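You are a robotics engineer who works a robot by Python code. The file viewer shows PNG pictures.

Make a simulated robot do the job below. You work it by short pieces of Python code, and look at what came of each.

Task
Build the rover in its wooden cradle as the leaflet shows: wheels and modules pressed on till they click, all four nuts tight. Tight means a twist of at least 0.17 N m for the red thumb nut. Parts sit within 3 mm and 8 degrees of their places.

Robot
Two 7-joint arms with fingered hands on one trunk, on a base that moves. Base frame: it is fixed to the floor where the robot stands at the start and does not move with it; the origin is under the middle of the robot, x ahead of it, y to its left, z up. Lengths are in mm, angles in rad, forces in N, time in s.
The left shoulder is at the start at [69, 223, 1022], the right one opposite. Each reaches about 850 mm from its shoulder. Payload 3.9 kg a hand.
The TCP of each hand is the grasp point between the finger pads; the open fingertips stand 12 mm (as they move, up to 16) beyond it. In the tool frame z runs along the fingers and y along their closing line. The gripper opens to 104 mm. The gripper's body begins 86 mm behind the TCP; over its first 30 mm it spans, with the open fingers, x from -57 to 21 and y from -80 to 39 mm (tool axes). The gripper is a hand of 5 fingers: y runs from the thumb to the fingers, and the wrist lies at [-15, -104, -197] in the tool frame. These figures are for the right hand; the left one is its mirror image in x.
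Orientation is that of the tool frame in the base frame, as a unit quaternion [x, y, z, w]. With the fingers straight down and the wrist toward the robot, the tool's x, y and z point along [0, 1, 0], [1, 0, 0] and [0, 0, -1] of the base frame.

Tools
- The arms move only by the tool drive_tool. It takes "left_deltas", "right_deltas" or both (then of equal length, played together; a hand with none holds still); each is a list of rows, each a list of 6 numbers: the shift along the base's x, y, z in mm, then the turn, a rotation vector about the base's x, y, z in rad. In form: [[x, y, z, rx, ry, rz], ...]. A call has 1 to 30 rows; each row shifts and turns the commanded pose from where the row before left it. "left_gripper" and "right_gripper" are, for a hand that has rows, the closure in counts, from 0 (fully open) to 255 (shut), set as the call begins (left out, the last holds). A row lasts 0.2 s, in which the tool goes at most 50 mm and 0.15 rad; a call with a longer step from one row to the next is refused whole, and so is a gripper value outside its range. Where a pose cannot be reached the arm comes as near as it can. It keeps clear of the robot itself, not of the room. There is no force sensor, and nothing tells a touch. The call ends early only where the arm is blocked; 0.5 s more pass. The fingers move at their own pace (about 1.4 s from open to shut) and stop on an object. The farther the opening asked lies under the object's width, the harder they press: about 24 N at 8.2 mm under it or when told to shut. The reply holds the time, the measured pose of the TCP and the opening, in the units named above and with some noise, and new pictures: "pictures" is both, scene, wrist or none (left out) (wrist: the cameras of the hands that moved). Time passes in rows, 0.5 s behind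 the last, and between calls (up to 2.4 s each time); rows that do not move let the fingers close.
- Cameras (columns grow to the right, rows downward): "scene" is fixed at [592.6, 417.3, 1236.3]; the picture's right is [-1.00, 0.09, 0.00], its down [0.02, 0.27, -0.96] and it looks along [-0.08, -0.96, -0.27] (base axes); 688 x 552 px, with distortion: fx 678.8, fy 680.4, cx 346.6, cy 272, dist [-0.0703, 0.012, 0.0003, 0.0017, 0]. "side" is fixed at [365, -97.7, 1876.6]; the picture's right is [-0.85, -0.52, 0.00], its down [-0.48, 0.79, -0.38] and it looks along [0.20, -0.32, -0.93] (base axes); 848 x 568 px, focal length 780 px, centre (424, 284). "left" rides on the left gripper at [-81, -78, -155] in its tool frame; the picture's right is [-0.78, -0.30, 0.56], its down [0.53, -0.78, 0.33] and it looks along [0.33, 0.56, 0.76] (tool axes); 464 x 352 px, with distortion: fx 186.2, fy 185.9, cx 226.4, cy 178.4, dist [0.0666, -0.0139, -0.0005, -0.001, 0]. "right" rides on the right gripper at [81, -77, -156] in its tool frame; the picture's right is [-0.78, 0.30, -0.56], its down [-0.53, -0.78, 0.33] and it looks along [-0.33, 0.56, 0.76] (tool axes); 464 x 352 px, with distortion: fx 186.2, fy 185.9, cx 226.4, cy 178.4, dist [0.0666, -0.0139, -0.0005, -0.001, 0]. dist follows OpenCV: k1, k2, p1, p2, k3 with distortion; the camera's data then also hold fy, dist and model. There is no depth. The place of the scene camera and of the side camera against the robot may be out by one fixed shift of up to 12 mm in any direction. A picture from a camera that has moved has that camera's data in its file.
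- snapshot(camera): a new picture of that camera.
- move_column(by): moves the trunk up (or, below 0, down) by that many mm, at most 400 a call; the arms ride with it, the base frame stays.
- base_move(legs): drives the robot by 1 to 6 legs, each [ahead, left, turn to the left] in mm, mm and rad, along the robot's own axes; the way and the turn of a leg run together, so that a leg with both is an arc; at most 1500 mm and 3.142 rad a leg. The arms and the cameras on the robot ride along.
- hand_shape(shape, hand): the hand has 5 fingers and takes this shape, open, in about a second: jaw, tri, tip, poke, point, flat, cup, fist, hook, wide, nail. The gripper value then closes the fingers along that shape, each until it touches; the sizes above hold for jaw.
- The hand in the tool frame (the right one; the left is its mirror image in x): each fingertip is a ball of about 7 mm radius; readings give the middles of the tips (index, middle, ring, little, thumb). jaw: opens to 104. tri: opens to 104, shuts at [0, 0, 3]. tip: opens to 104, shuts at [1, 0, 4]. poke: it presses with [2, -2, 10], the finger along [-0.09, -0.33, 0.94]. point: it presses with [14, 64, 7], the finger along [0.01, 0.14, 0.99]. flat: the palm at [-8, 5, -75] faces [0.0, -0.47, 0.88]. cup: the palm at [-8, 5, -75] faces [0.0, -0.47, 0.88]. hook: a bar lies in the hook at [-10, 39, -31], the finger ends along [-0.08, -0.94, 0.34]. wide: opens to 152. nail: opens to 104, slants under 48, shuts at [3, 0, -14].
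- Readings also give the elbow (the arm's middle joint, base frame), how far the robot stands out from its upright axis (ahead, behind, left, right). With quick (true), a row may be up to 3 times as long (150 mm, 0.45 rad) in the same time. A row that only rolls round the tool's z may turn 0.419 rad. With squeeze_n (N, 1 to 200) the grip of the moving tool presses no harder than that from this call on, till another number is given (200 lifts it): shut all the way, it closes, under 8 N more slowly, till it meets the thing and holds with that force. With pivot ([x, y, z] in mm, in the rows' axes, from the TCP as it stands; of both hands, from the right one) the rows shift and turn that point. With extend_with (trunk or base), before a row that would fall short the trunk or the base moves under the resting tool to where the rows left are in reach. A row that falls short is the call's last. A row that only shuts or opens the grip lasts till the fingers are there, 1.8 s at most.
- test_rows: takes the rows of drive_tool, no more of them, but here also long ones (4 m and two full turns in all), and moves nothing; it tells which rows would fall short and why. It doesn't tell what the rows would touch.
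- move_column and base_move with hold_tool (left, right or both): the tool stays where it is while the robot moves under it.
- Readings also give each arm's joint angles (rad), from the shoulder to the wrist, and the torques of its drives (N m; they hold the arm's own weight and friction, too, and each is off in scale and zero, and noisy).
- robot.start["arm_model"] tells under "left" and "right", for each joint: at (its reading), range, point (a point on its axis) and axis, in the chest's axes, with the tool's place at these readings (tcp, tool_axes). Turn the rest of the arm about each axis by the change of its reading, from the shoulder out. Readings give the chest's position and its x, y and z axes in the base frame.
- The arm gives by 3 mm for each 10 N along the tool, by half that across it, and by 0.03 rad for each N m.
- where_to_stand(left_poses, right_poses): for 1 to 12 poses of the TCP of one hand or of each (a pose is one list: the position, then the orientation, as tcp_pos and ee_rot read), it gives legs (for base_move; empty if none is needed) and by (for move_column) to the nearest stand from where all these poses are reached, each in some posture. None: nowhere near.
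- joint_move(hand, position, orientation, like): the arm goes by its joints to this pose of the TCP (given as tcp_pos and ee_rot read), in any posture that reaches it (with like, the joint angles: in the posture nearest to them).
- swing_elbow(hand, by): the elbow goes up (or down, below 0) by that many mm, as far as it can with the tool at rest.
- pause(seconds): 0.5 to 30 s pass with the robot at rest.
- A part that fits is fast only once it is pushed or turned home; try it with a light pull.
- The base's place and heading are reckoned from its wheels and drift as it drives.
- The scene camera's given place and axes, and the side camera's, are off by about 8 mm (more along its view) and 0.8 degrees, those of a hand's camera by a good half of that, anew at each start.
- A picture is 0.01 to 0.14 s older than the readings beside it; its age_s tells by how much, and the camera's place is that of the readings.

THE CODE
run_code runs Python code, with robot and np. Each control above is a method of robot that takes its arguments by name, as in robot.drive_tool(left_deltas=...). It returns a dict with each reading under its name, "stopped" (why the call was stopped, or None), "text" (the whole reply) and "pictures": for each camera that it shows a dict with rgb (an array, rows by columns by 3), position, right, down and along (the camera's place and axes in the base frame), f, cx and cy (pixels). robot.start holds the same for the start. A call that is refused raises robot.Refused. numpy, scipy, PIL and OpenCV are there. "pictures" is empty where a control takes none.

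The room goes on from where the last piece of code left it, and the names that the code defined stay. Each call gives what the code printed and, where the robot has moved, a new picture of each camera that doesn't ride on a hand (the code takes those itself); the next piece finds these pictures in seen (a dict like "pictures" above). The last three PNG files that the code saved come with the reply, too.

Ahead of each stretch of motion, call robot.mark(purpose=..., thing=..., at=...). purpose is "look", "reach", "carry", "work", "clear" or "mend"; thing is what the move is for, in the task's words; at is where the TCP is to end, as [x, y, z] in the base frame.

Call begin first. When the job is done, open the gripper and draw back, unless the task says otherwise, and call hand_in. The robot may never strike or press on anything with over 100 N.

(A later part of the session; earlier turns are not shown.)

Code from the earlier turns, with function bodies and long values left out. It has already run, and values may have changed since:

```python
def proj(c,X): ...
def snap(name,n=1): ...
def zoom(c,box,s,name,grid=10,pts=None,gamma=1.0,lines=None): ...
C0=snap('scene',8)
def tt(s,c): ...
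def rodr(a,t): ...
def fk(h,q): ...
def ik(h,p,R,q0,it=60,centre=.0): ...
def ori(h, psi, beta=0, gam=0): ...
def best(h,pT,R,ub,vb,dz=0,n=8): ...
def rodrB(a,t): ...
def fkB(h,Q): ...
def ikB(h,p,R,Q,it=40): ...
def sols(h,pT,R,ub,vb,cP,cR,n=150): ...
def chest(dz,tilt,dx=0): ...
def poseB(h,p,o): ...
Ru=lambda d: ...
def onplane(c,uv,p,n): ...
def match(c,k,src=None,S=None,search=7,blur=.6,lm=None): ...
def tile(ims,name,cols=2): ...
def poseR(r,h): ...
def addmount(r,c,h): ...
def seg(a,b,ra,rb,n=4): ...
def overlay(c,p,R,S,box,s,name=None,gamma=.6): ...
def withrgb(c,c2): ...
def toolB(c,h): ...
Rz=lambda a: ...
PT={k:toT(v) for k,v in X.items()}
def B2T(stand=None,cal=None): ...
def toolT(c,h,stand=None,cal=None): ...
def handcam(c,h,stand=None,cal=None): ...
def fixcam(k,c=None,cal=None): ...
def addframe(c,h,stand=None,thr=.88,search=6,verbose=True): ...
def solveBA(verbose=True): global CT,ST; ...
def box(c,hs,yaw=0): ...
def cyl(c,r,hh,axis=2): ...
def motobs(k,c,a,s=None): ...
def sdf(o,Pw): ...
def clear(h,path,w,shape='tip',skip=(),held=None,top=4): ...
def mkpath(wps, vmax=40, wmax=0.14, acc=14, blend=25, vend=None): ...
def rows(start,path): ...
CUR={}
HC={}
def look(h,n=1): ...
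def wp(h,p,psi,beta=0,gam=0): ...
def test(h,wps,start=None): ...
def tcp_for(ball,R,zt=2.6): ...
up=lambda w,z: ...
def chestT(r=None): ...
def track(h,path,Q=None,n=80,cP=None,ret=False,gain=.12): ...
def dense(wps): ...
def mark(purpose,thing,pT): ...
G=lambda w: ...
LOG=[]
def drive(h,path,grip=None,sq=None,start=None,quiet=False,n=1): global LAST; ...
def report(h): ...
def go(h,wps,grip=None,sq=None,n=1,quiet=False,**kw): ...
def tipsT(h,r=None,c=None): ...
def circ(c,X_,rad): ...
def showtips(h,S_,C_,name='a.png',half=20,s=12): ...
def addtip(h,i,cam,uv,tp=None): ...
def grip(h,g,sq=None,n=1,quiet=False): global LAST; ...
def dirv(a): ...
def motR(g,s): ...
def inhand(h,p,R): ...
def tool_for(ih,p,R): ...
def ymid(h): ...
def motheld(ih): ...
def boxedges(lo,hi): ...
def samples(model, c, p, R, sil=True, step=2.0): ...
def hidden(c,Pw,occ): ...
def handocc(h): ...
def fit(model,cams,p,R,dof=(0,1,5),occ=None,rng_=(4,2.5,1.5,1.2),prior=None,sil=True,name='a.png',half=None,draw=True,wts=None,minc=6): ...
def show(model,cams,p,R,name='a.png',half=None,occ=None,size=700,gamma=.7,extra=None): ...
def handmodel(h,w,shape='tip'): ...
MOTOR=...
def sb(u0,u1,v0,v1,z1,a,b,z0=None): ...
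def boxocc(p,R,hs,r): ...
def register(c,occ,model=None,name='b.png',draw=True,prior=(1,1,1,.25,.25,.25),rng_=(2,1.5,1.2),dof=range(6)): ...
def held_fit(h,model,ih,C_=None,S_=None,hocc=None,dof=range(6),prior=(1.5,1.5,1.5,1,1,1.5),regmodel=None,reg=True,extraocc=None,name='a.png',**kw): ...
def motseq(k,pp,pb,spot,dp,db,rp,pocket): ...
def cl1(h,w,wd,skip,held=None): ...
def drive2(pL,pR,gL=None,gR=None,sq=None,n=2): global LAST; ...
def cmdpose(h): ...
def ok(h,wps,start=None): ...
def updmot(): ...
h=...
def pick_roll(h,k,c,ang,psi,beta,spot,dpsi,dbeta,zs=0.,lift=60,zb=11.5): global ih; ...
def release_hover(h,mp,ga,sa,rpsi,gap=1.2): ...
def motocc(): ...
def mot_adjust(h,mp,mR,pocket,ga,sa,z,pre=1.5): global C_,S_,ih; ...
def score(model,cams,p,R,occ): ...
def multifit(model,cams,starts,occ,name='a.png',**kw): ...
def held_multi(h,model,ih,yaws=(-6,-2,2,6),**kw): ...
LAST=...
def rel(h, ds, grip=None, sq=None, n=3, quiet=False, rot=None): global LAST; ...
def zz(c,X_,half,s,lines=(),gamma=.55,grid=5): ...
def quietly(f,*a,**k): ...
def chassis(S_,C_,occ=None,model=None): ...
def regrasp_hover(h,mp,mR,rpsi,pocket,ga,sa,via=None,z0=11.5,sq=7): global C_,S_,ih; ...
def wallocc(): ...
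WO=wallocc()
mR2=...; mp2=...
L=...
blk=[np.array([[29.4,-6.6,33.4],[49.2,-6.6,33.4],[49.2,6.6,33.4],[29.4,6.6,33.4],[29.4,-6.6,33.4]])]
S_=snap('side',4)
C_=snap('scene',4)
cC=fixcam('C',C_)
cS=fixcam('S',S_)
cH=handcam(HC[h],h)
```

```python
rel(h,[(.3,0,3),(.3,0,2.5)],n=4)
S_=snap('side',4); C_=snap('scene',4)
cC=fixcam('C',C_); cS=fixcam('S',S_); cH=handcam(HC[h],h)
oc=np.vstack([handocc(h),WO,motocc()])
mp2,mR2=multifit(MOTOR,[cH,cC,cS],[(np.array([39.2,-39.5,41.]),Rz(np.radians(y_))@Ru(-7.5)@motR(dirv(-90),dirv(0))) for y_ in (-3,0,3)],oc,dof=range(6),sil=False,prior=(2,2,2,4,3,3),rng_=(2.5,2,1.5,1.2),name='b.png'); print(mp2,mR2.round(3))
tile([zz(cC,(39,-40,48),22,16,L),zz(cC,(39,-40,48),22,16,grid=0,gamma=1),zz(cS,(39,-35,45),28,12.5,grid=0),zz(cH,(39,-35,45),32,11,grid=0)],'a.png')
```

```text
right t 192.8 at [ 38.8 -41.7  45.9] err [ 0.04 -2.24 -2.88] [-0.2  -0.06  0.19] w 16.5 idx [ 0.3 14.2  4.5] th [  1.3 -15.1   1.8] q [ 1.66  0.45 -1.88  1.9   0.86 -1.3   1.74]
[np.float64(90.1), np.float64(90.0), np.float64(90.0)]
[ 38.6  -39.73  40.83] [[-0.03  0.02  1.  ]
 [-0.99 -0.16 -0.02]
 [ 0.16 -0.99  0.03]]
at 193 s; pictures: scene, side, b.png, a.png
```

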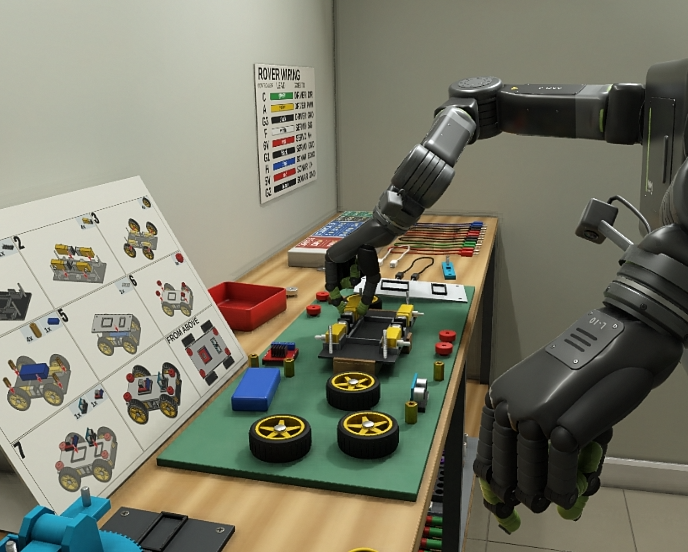

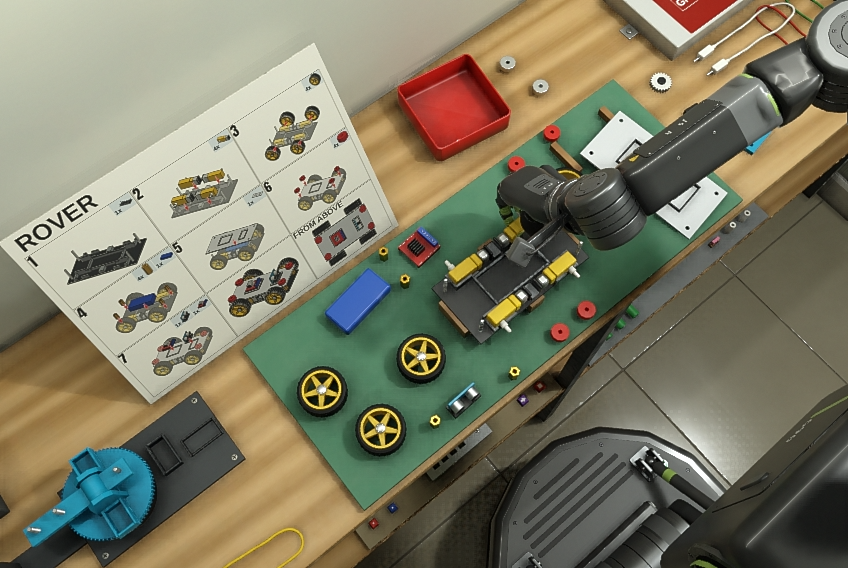

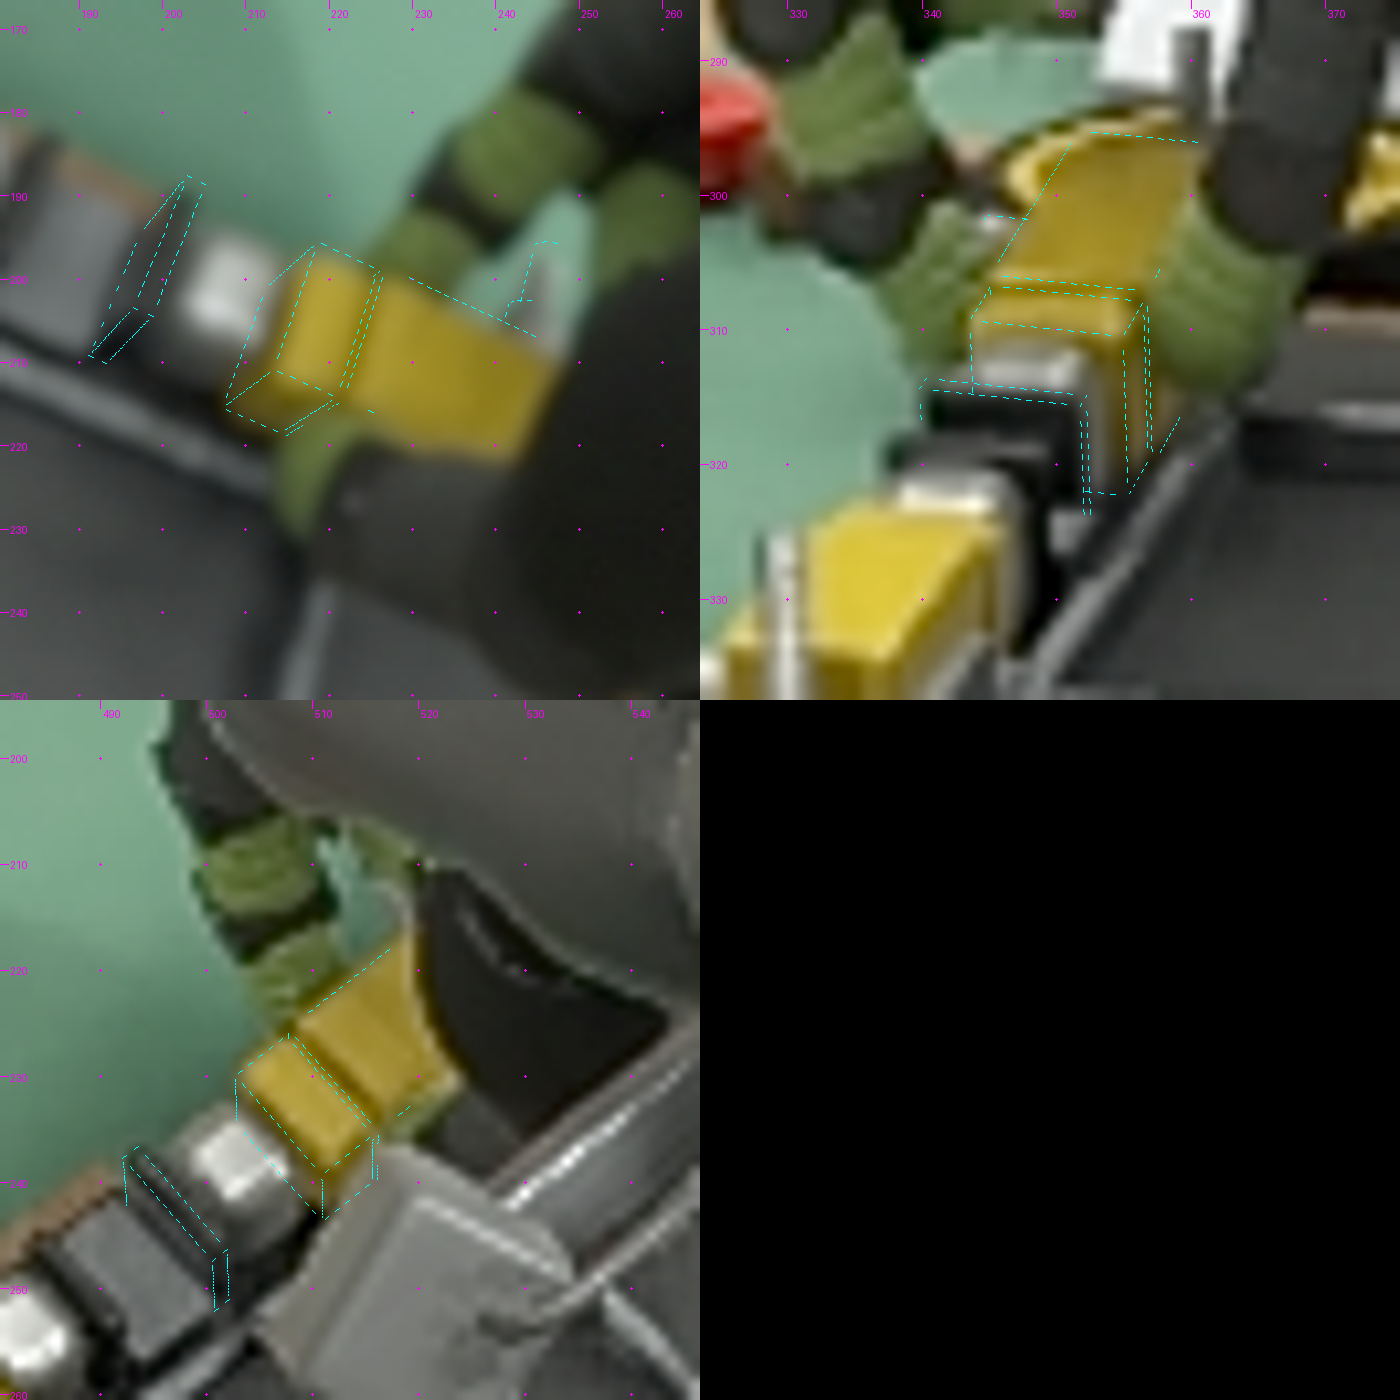

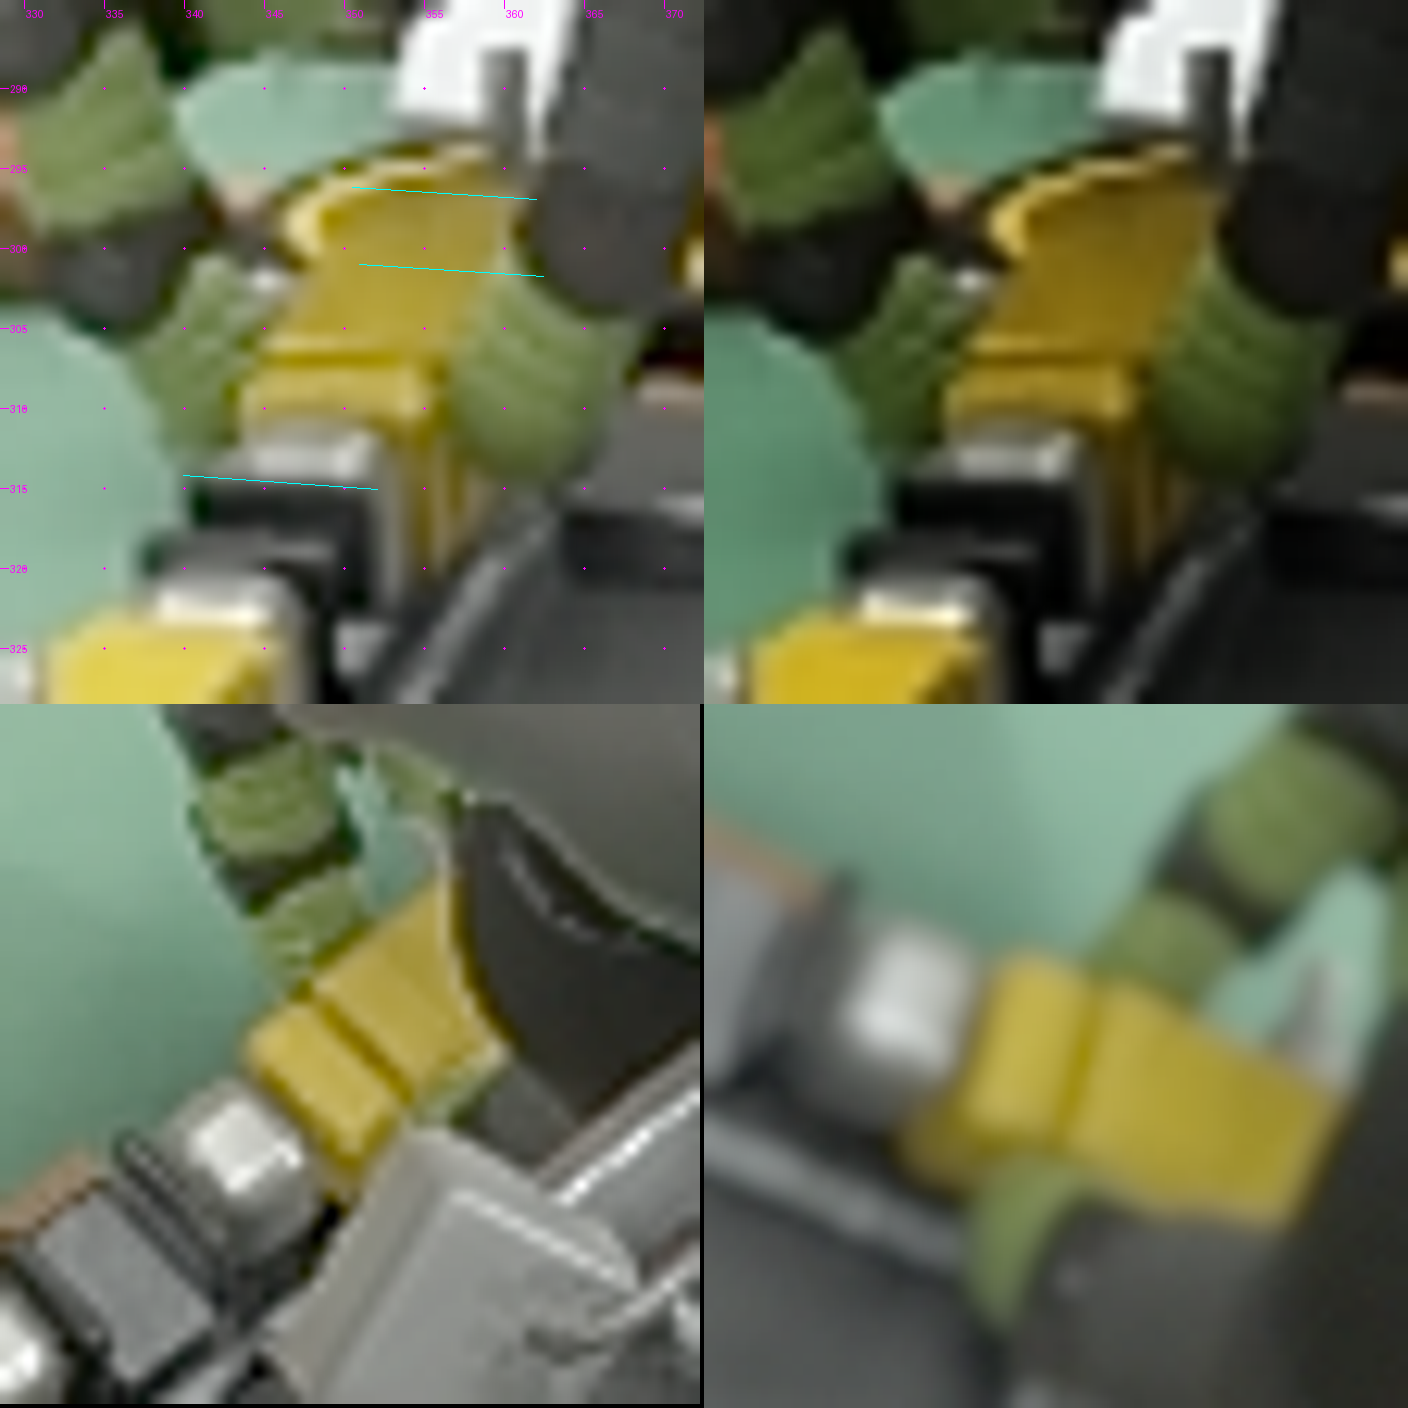

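```python
for l in LOG[-6:]: print(np.array(l[3]['right_joint torques']), l[1][0].round(1), l[2][0].round(1), np.array(l[3]['right_joint angles']).round(3))
print(LAST['text'])
print(cmdpose(h)); print(test(h,[CUR[h]]))
CHP=chassis(S_,C_,np.vstack([handocc(h),boxocc(mp2,mR2,(33,11,9),9)]))
```

```text
[14.23  1.28  5.98  0.37 -0.75 -0.17 -0.01] [ 39.8 -43.8  64.1] [ 40.7 -41.7  64.2] [ 1.68  0.46 -1.87  1.91  0.88 -1.28  1.64]
[13.31  1.1   5.77 -0.2  -0.73 -0.07 -0.09] [ 39.6 -41.8  58.3] [ 40.1 -41.4  58.8] [ 1.7   0.46 -1.9   1.91  0.88 -1.27  1.67]
[11.12  0.85  4.55  0.76 -0.27 -0.08 -0.05] [ 38.8 -41.8  47.5] [ 37.5 -41.1  50.2] [ 1.68  0.45 -1.9   1.91  0.86 -1.28  1.68]
[10.44  0.06  4.15 -0.05 -0.27  0.05 -0.07] [ 39.  -39.5  44.3] [ 39.3 -37.9  47.8] [ 1.67  0.44 -1.9   1.9   0.86 -1.28  1.69]
[10.36  0.58  3.99 -0.05 -0.3  -0.3  -0.09] [ 38.2 -39.4  43.3] [ 39.9 -40.1  46.5] [ 1.65  0.45 -1.88  1.9   0.85 -1.29  1.74]
[13.59  1.16  5.7   0.69 -0.56 -0.09 -0.11] [ 38.8 -39.4  48.8] [ 38.8 -41.7  45.9] [ 1.66  0.45 -1.88  1.9   0.86 -1.3   1.74]
time_s: 192.8
left_tcp_pos: [428.8, 35.6, 958.0]
left_ee_rot: [0.638, 0.77, 0.0, 0.0]
left_width: 29.3
left_shape: tip
left_fingertips: [[0.0, 21.1, 3.9], [7.6, -4.1, -46.6], [25.1, -6.7, -56.0], [37.4, -8.2, -61.4], [-0.1, -22.7, 2.6]]
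left_joint angles: [1.901, 2.316, -1.798, 2.447, -2.11, 1.21, -2.436]
left_joint torques: [-2.24, -4.21, 6.99, 0.69, -0.51, -0.58, -0.19]
left_elbow: [47.8, 146.9, 1114.5]
right_tcp_pos: [501.2, -564.7, 904.7]
right_ee_rot: [0.838, 0.546, 0.01, -0.014]
right_width: 16.5
right_shape: tip
right_fingertips: [[0.3, 14.2, 4.5], [-7.8, -3.5, -58.5], [-24.9, -3.9, -66.5], [-36.5, -4.9, -70.9], [1.3, -15.1, 1.8]]
right_joint angles: [1.655, 0.452, -1.876, 1.902, 0.86, -1.297, 1.735]
right_joint torques: [13.59, 1.16, 5.7, 0.69, -0.56, -0.09, -0.11]
right_elbow: [257.8, -796.1, 1188.6]
right joints allow a turn about the tool's z of: [1.745, -1.047]
trunk travel left (down, up): [-299.0, 93.0]
robot x, y, heading: [65.0, -359.4, -0.333]
stands out: [524.0, 371.0, 559.0, 416.0]
chest position: [44.7, -353.1, 1180.6]
chest axes: [[0.9456, -0.3235, -0.0341], [0.3237, 0.9462, -0.0015], [0.0327, -0.0096, 0.9994]]
[0.45 1.97 1.35]
every row is in reach
right fingertips at the last pose, as now bent (base frame): [[513.0, -568.0, 902.0], [494.0, -571.0, 964.0], [486.0, -587.0, 971.0], [480.0, -597.0, 975.0], [487.0, -556.0, 905.0]]
chassis [-0.29 -0.28  0.  ] 0.41 base [-0.27 -0.05  0.  ]
at 193 s; pictures: scene, side
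```

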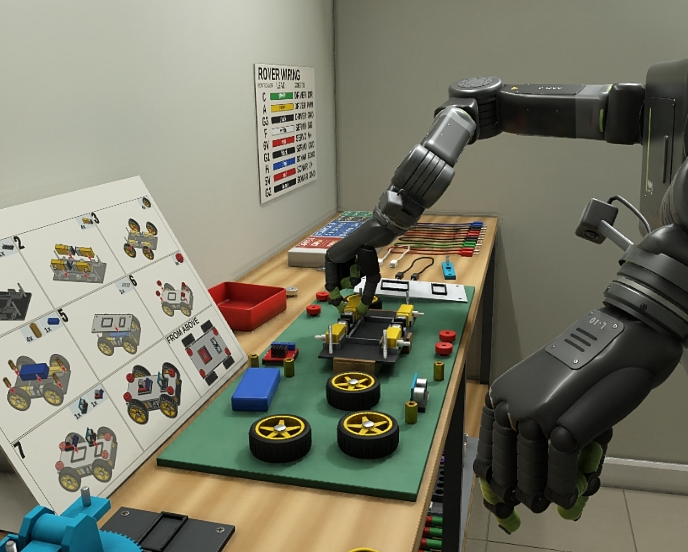

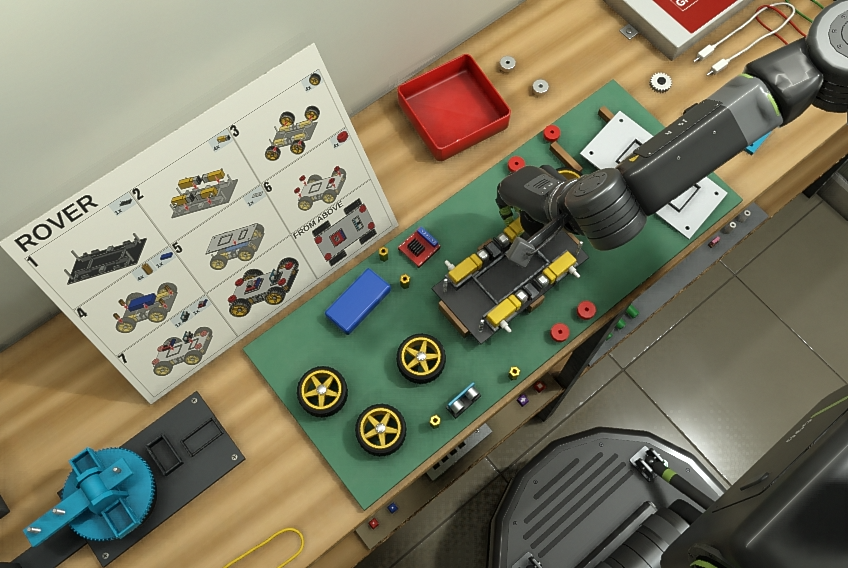

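```python
A,b=B2T()
for l in LOG[-8:]:
    r=l[3]; print('cmd',l[1][0].round(1),'cam',l[2][0].round(1),'read',(A@np.array(r['right_tcp_pos'])+b).round(1),'chest',r['chest position'],r['time_s'])
for i in range(3):
    c=robot.snapshot(camera='right'); c=c['pictures']['right'] if 'pictures' in c else c; print(c['position'],c['along'],c.get('age_s'))
hc=register(cH,np.vstack([handocc(h),boxocc(mp2,mR2,(33,11,9),9),motocc()]),draw=True)
showtips(h,S_,C_)
```

```text
cmd [ -82.8 -161.3   57.1] cam [ -83.2 -161.5   57.1] read [ -82.9 -161.    56.6] chest [40.8, -353.2, 1183.1] 181.0
cmd [ -83.9 -162.3   21.8] cam [ -84.1 -164.1   22.9] read [ -83.2 -161.6   22.1] chest [40.9, -354.5, 1187.0] 182.9
cmd [ 39.8 -43.8  64.1] cam [ 40.7 -41.7  64.2] read [ 42.3 -41.3  63.6] chest [42.5, -353.1, 1185.5] 186.9
cmd [ 39.6 -41.8  58.3] cam [ 40.1 -41.4  58.8] read [ 41.3 -41.3  56.8] chest [42.8, -353.8, 1182.5] 188.0
cmd [ 38.8 -41.8  47.5] cam [ 37.5 -41.1  50.2] read [ 39.2 -41.6  49.3] chest [42.8, -352.2, 1180.8] 189.4
cmd [ 39.  -39.5  44.3] cam [ 39.3 -37.9  47.8] read [ 40.3 -38.1  48.5] chest [42.7, -352.1, 1180.8] 190.9
cmd [ 38.2 -39.4  43.3] cam [ 39.9 -40.1  46.5] read [ 39.7 -39.4  45.8] chest [42.7, -352.2, 1180.8] 192.0
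cmd [ 38.8 -39.4  48.8] cam [ 38.8 -41.7  45.9] read [ 41.  -40.6  46.1] chest [44.7, -353.1, 1180.6] 192.8
[ 461.1 -464.5 1063.5] [ 0.37 -0.5  -0.78] 0.048
[ 461.1 -464.5 1063.5] [ 0.37 -0.5  -0.78] 0.048
[ 461.1 -464.5 1063.5] [ 0.37 -0.5  -0.78] 0.048
fit [-1.11 -0.4  -2.64] shift [-1.11 -0.4  -2.64] rot [-0.52  0.01  0.19] n [468] med 0.67
[509.1 222.4] [521.6 237.5] [343.2 310.2] [361.3 310.1] [229.5 199.9] [222.1 223. ]
at 193 s; pictures: b.png, a.png
```

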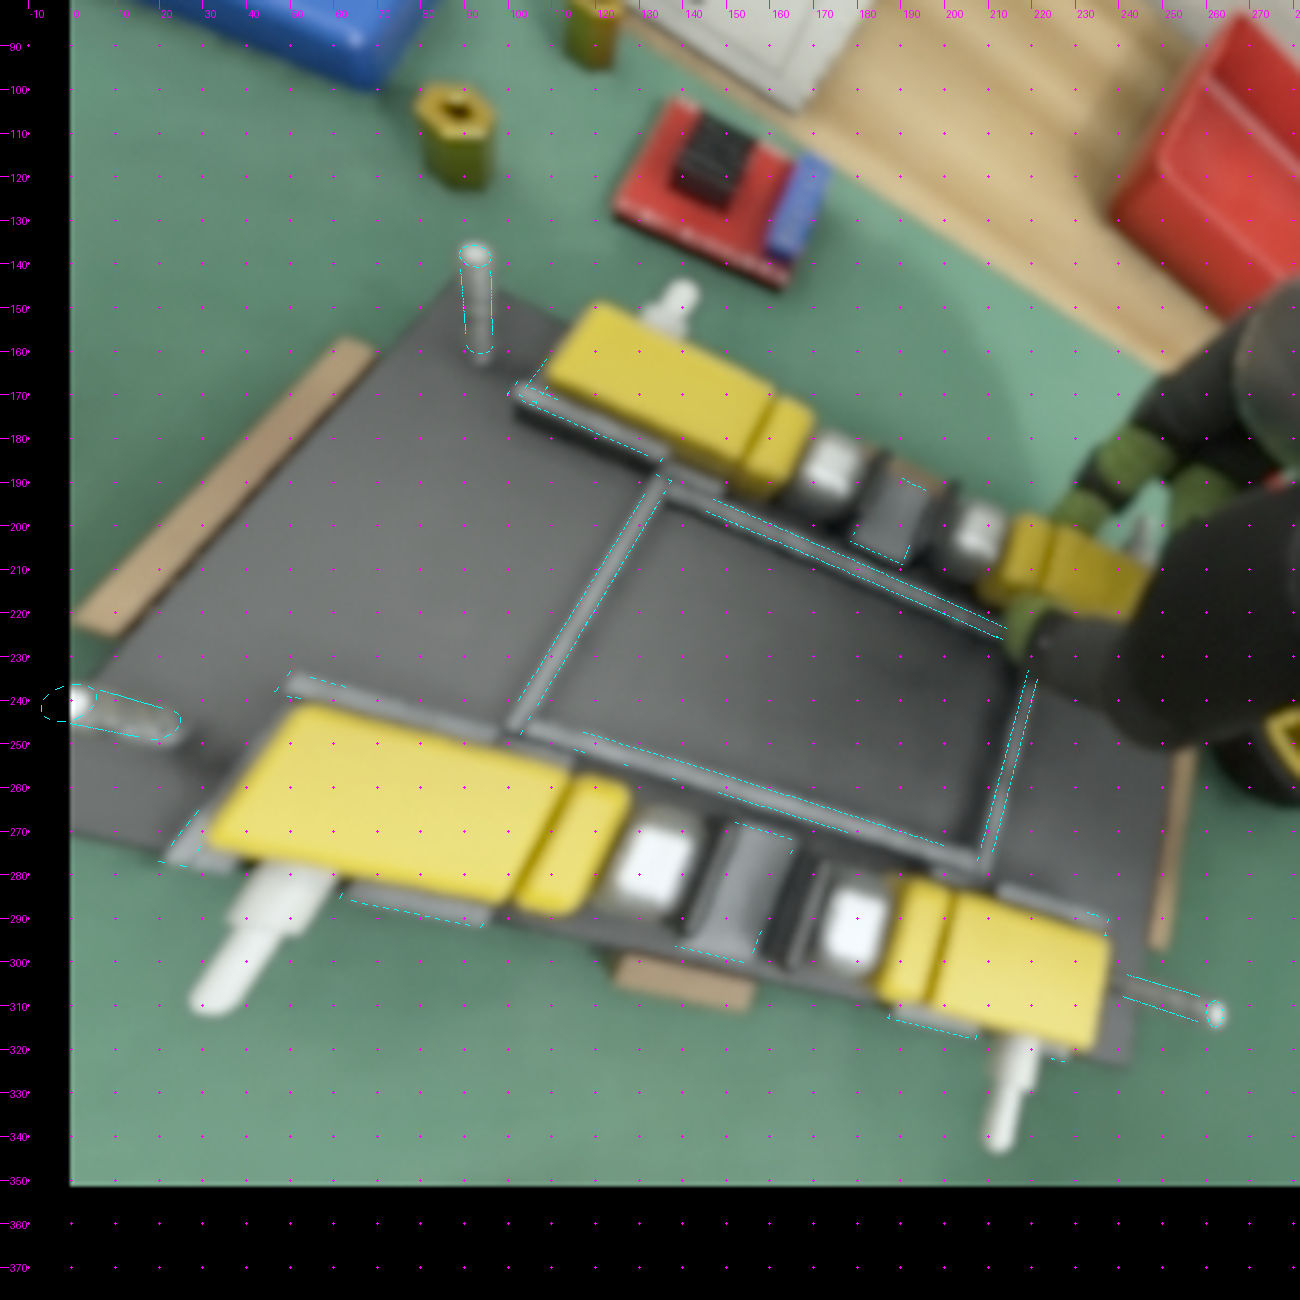

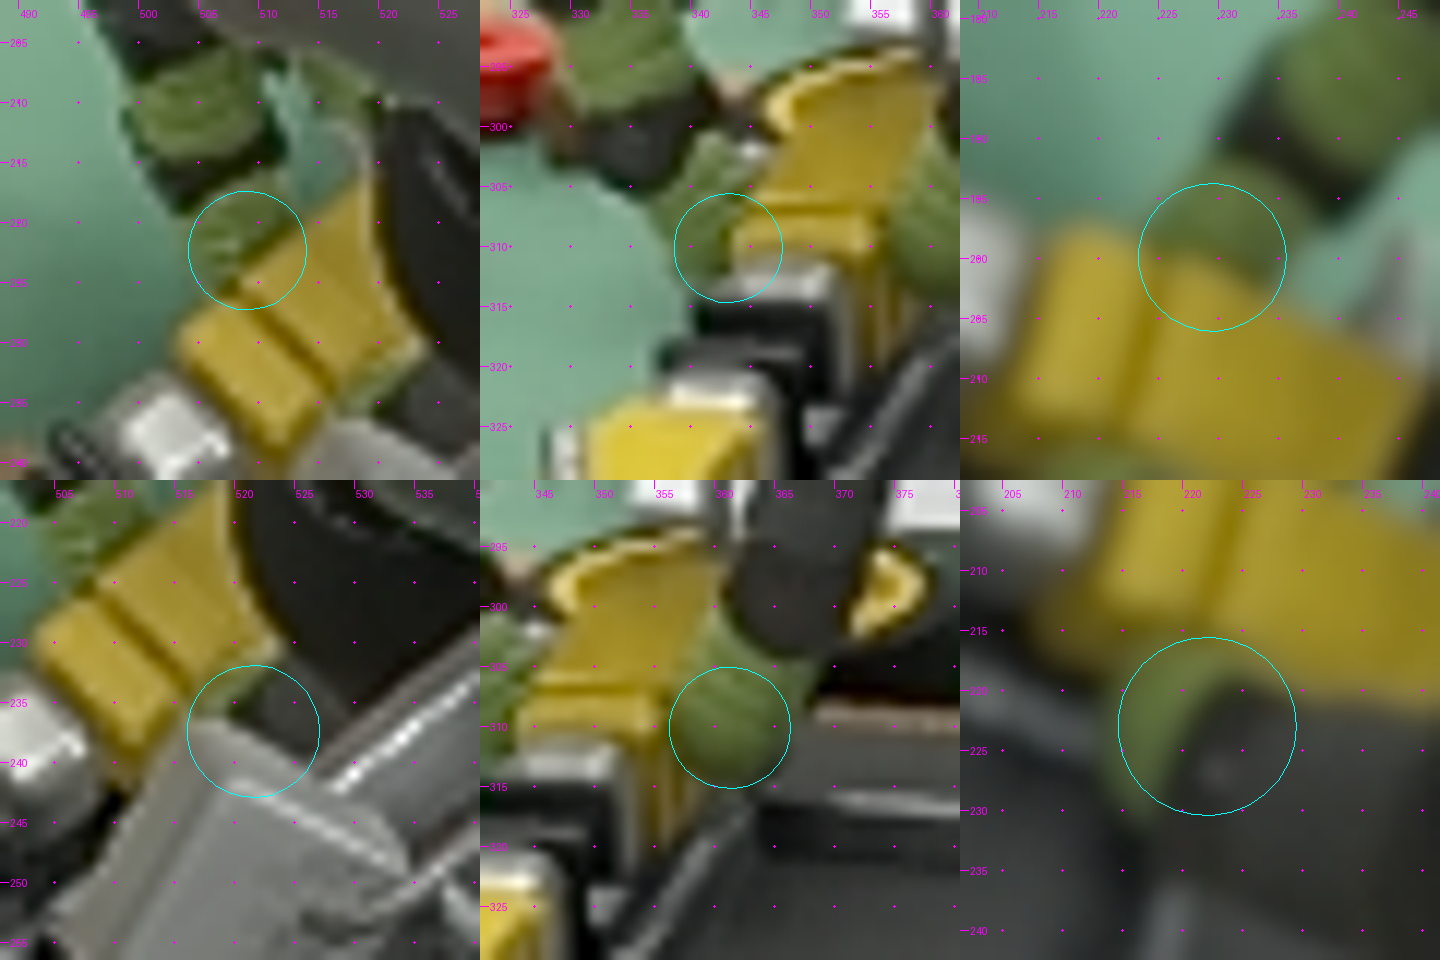

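```python
for l in LOG[-18:]:
    r=l[3]; cx=np.array(r['chest axes']); print(r['time_s'],'L',(A@np.array(r['left_tcp_pos'])+b).round(1),'Lq',np.array(r['left_joint angles'])[:4],'chest',(A@np.array(r['chest position'])+b).round(1),'pitch',cx[0,2],'roll',cx[1,2],r['robot x, y, heading'],'err',(l[2][0]-l[1][0]).round(1))
```

```text
152.0 L [-227.3  499.1  100.8] Lq [ 1.9   2.32 -1.81  2.44] chest [-462.9    4.5  326.2] pitch -0.0315 roll -0.0007 [65.0, -359.4, -0.333] err [ 1.6 -0.2 -0.6]
153.3 L [-227.3  499.1  100.8] Lq [ 1.9   2.32 -1.81  2.44] chest [-462.9    4.5  326.2] pitch -0.0315 roll -0.0006 [65.0, -359.4, -0.333] err [ 1.   1.2 -0.6]
159.5 L [-226.3  501.1  100.5] Lq [ 1.9   2.32 -1.81  2.45] chest [-462.3    5.9  324. ] pitch -0.0325 roll -0.0018 [65.0, -359.4, -0.333] err [-2.3 -0.7 -0.3]
160.2 L [-226.3  501.2  100.4] Lq [ 1.9   2.32 -1.81  2.45] chest [-462.3    6.   324. ] pitch -0.0325 roll -0.0019 [65.0, -359.4, -0.333] err [-0.5 -0.  -1. ]
161.5 L [-227.   501.   100.2] Lq [ 1.9   2.32 -1.81  2.45] chest [-462.2    6.8  324.3] pitch -0.0318 roll -0.0017 [65.0, -359.4, -0.333] err [0.2 1.4 2.8]
162.7 L [-226.8  500.8  100.2] Lq [ 1.9   2.32 -1.81  2.45] chest [-462.     6.8  324.3] pitch -0.032 roll -0.0018 [65.0, -359.4, -0.333] err [0.3 1.6 3.9]
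164.0 L [-226.7  501.   100.2] Lq [ 1.9   2.32 -1.81  2.45] chest [-461.8    7.1  324.3] pitch -0.0321 roll -0.002 [65.0, -359.3, -0.333] err [1.1 0.1 4.2]
169.0 L [-226.7  501.   100.2] Lq [ 1.9   2.32 -1.8   2.45] chest [-463.2    4.4  322.3] pitch -0.0332 roll -0.0001 [65.0, -359.4, -0.333] err [-0.4 -0.2  0.1]
170.4 L [-226.6  501.   100.2] Lq [ 1.9   2.32 -1.8   2.45] chest [-463.1    4.3  322.3] pitch -0.0333 roll -0.0001 [65.0, -359.4, -0.333] err [-0.1  0.9 -1.1]
176.5 L [-226.7  501.3  100. ] Lq [ 1.9   2.32 -1.81  2.45] chest [-462.     4.5  323.4] pitch -0.0326 roll -0.0004 [65.0, -359.4, -0.333] err [ 1.7  0.2 -0.7]
181.0 L [-226.5  501.3   99.7] Lq [ 1.9   2.32 -1.81  2.44] chest [-463.6    5.2  324.5] pitch -0.032 roll -0.0009 [65.0, -359.4, -0.333] err [-0.4 -0.1  0. ]
182.9 L [-226.4  501.4   99.6] Lq [ 1.9   2.32 -1.83  2.44] chest [-463.1    4.   328.4] pitch -0.0299 roll -0.001 [65.0, -359.4, -0.333] err [-0.2 -1.8  1.1]
186.9 L [-226.7  500.   100.8] Lq [ 1.9   2.32 -1.82  2.44] chest [-462.     5.9  326.9] pitch -0.0312 roll -0.0014 [65.0, -359.4, -0.333] err [0.9 2.  0.1]
188.0 L [-226.4  500.   100.9] Lq [ 1.9   2.32 -1.8   2.45] chest [-461.5    5.3  323.9] pitch -0.0339 roll -0.0014 [65.0, -359.4, -0.333] err [0.5 0.4 0.5]
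189.4 L [-226.7  502.1  101.1] Lq [ 1.9   2.32 -1.8   2.45] chest [-462.     6.8  322.2] pitch -0.0332 roll -0.0014 [65.0, -359.4, -0.333] err [-1.3  0.7  2.7]
190.9 L [-226.8  502.1  101.1] Lq [ 1.9   2.32 -1.8   2.45] chest [-462.2    6.9  322.2] pitch -0.0331 roll -0.0014 [65.0, -359.4, -0.333] err [0.3 1.6 3.5]
192.0 L [-226.9  502.   101.2] Lq [ 1.9   2.32 -1.8   2.45] chest [-462.1    6.8  322.2] pitch -0.0331 roll -0.0014 [65.0, -359.3, -0.333] err [ 1.7 -0.6  3.1]
192.8 L [-227.5  501.2   99.4] Lq [ 1.9   2.32 -1.8   2.45] chest [-460.     6.6  322. ] pitch -0.0341 roll -0.0015 [65.0, -359.4, -0.333] err [ 0.  -2.2 -2.9]
at 193 s; pictures: none, as the robot has not moved
```

```python
rel(h,[(-.2,1.3,.5),(0,0,0),(0,0,-2.5,2,0,0),(0,0,-2.5,2,0,0),(0,-.4,-2)],n=4)
S_=snap('side',4); C_=snap('scene',4)
cC=fixcam('C',C_); cS=fixcam('S',S_); cH=handcam(HC[h],h)
tile([zz(cC,(39,-40,48),22,16,L),zz(cC,(39,-40,48),22,16,grid=0,gamma=1),zz(cS,(39,-35,45),28,12.5,grid=0),zz(cH,(39,-35,45),32,11,grid=0)],'a.png')
```

```text
right t 194.0 at [ 38.8 -39.6  44.9] err [ 0.27 -1.1   2.54] [-0.08 -0.33  0.15] w 16.4 idx [ 0.3 14.2  4.5] th [  0.3 -14.6   1.4] q [ 1.62  0.49 -1.88  1.91  0.82 -1.23  1.77]
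at 194 s; pictures: scene, side, a.png
```

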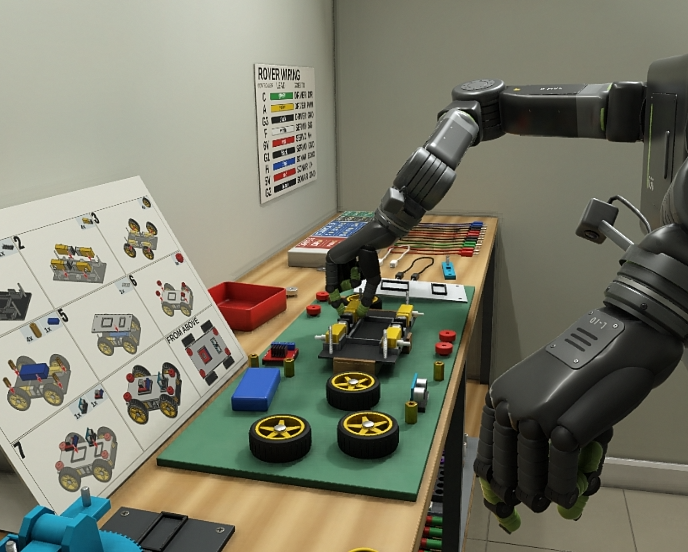

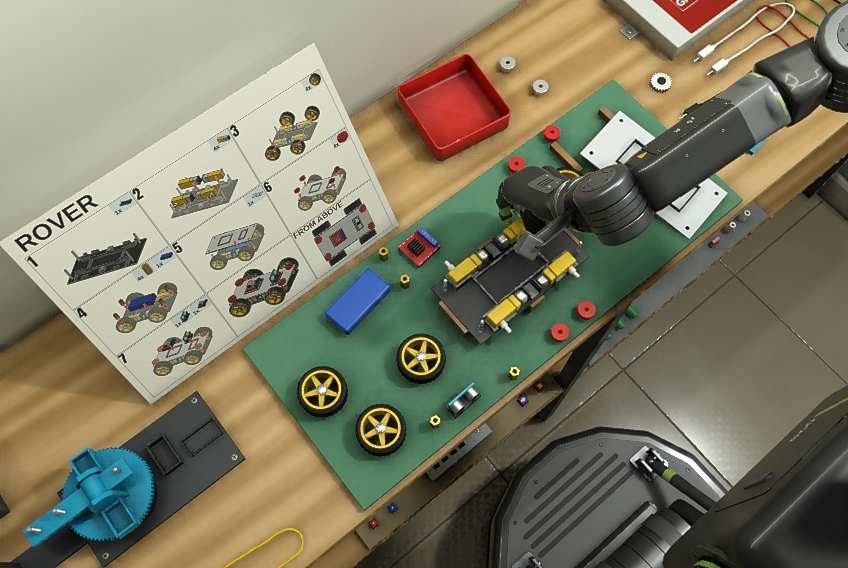

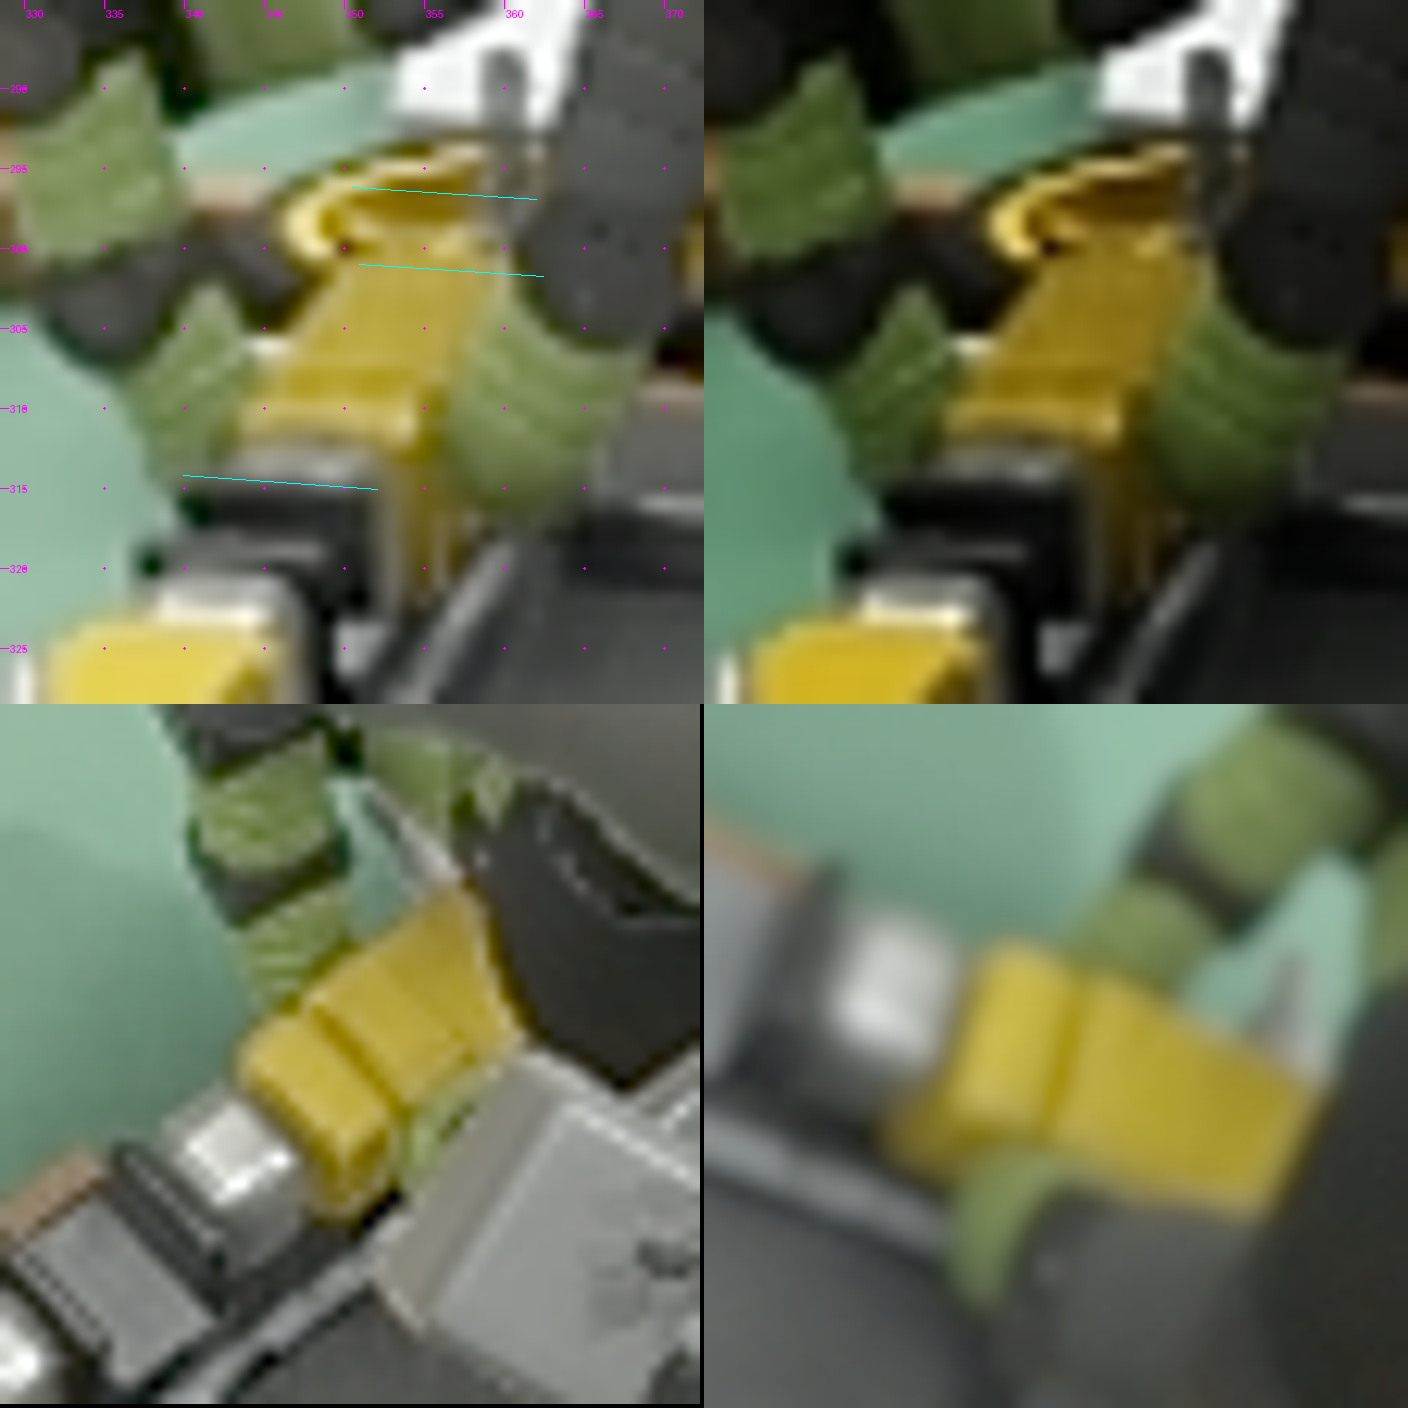

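```python
motobs('Mfr',(39.2,-40.2,36),-90,0)
S_=snap('side',8); C_=snap('scene',8); cC=fixcam('C',C_); cS=fixcam('S',S_)
print(cC['position'],cS['position'],PT)
tile([zz(cS,(-16.3,171.3,20),32,11,grid=0),zz(cC,(-57.7,271,14),40,8.8,grid=0),zoom(cC,(225,190,285,255),11,None,grid=0),zoom(cS,(258,98,328,168),10,None,grid=0)],'a.png')
```

```text
[-206.83  902.72  367.65] [-245.51  351.48 1020.15] {'sAt': array([36.82, 87.99, 64.19]), 'sAb': array([36.22, 88.23, 25.2 ]), 'sBt': array([-36.82,  88.1 ,  64.18]), 'sBb': array([-37.64,  88.33,  25.23]), 'sCt': array([ 36.89, -88.02,  64.25]), 'sDt': array([-36.89, -88.07,  64.21]), 'pA': array([51.73, 99.41, 23.66]), 'pB': array([-51.42,  98.53,  25.08]), 'dh1': array([  82.4 , -292.77,   22.03]), 'dh3': array([ -90.72, -321.62,    8.94]), 'dh4': array([-103.03, -249.04,    7.48]), 'dc1': array([  96.18, -303.3 ,   22.14]), 'dc2': array([  79.66, -206.72,   20.99]), 'dc4': array([-117.6 , -239.76,    5.56]), 'dc3': array([-100.89, -336.45,    6.67]), 'm1': array([150.71, 349.79,  -0.15]), 'm2': array([-122.4 ,  349.38,   -0.04]), 'm3': array([-121.84, -349.43,    0.19]), 'n1': array([ 134.71, -202.44,   15.14]), 'n2': array([ 127.51, -124.92,   15.13]), 'n3': array([-104.11,  -48.2 ,   15.28]), 'n4': array([-105.1 ,    1.61,   15.17]), 'w1': array([ 30.46, 300.62,  25.57]), 'w2': array([-57.6 , 271.76,  25.56]), 'w3': array([-16.24, 171.64,  25.7 ]), 'w4': array([  49.37, -150.94,   25.74]), 'sp1': array([136.47, 116.4 ,  24.13]), 'sp2': array([ 84.59, 119.34,  24.09]), 'sp3': array([-93.46, 210.82,  24.06]), 'sp4': array([-108.98,   88.66,   24.15]), 't1': array([126.88, 329.74,  37.63]), 't2': array([135.13, -51.33,  37.84]), 't3': array([ 135.63, -316.93,   37.91]), 't4': array([ -64.87, -148.64,   37.42]), 'dh2': array([  69.97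, -220.08,   21.33]), 'm4': array([ 152.06, -350.5 ,   -0.  ]), 'ch0': array([23.56, 46.94, 34.08]), 'ch1': array([-24.08,  46.96,  34.11]), 'ch2': array([ 23.77, -46.62,  34.06]), 'ch3': array([-24.08, -46.42,  34.11]), 'bl0': array([39.  ,  0.26, 34.12]), 'bl1': array([-39.16,   0.52,  34.19]), 'lf0': array([271.41, 414.12, 180.55]), 'lf1': array([272.15, 274.12, 182.51]), 'lf2': array([271.82, 143.81, 181.26]), 'lf3': array([230.71, 411.98, 109.74]), 'lf4': array([228.76, 276.92, 106.42]), 'lf5': array([229.21, 144.62, 107.73]), 'lf6': array([184.74, 414.11,  30.49]), 'lf7': array([188.63, 277.19,  37.44]), 'lf8': array([185.05, 146.92,  31.47]), 'lf9': array([294.25,  87.24, 220.88]), 'lf10': array([251.06,  87.2 , 145.51]), 'lf11': array([308.64, 427.63, 244.7 ]), 'wa1': array([ 210.67, -251.04,    4.51]), 'gear': array([ 101.48, -405.32,    2.72])}
at 194 s; pictures: a.png
```

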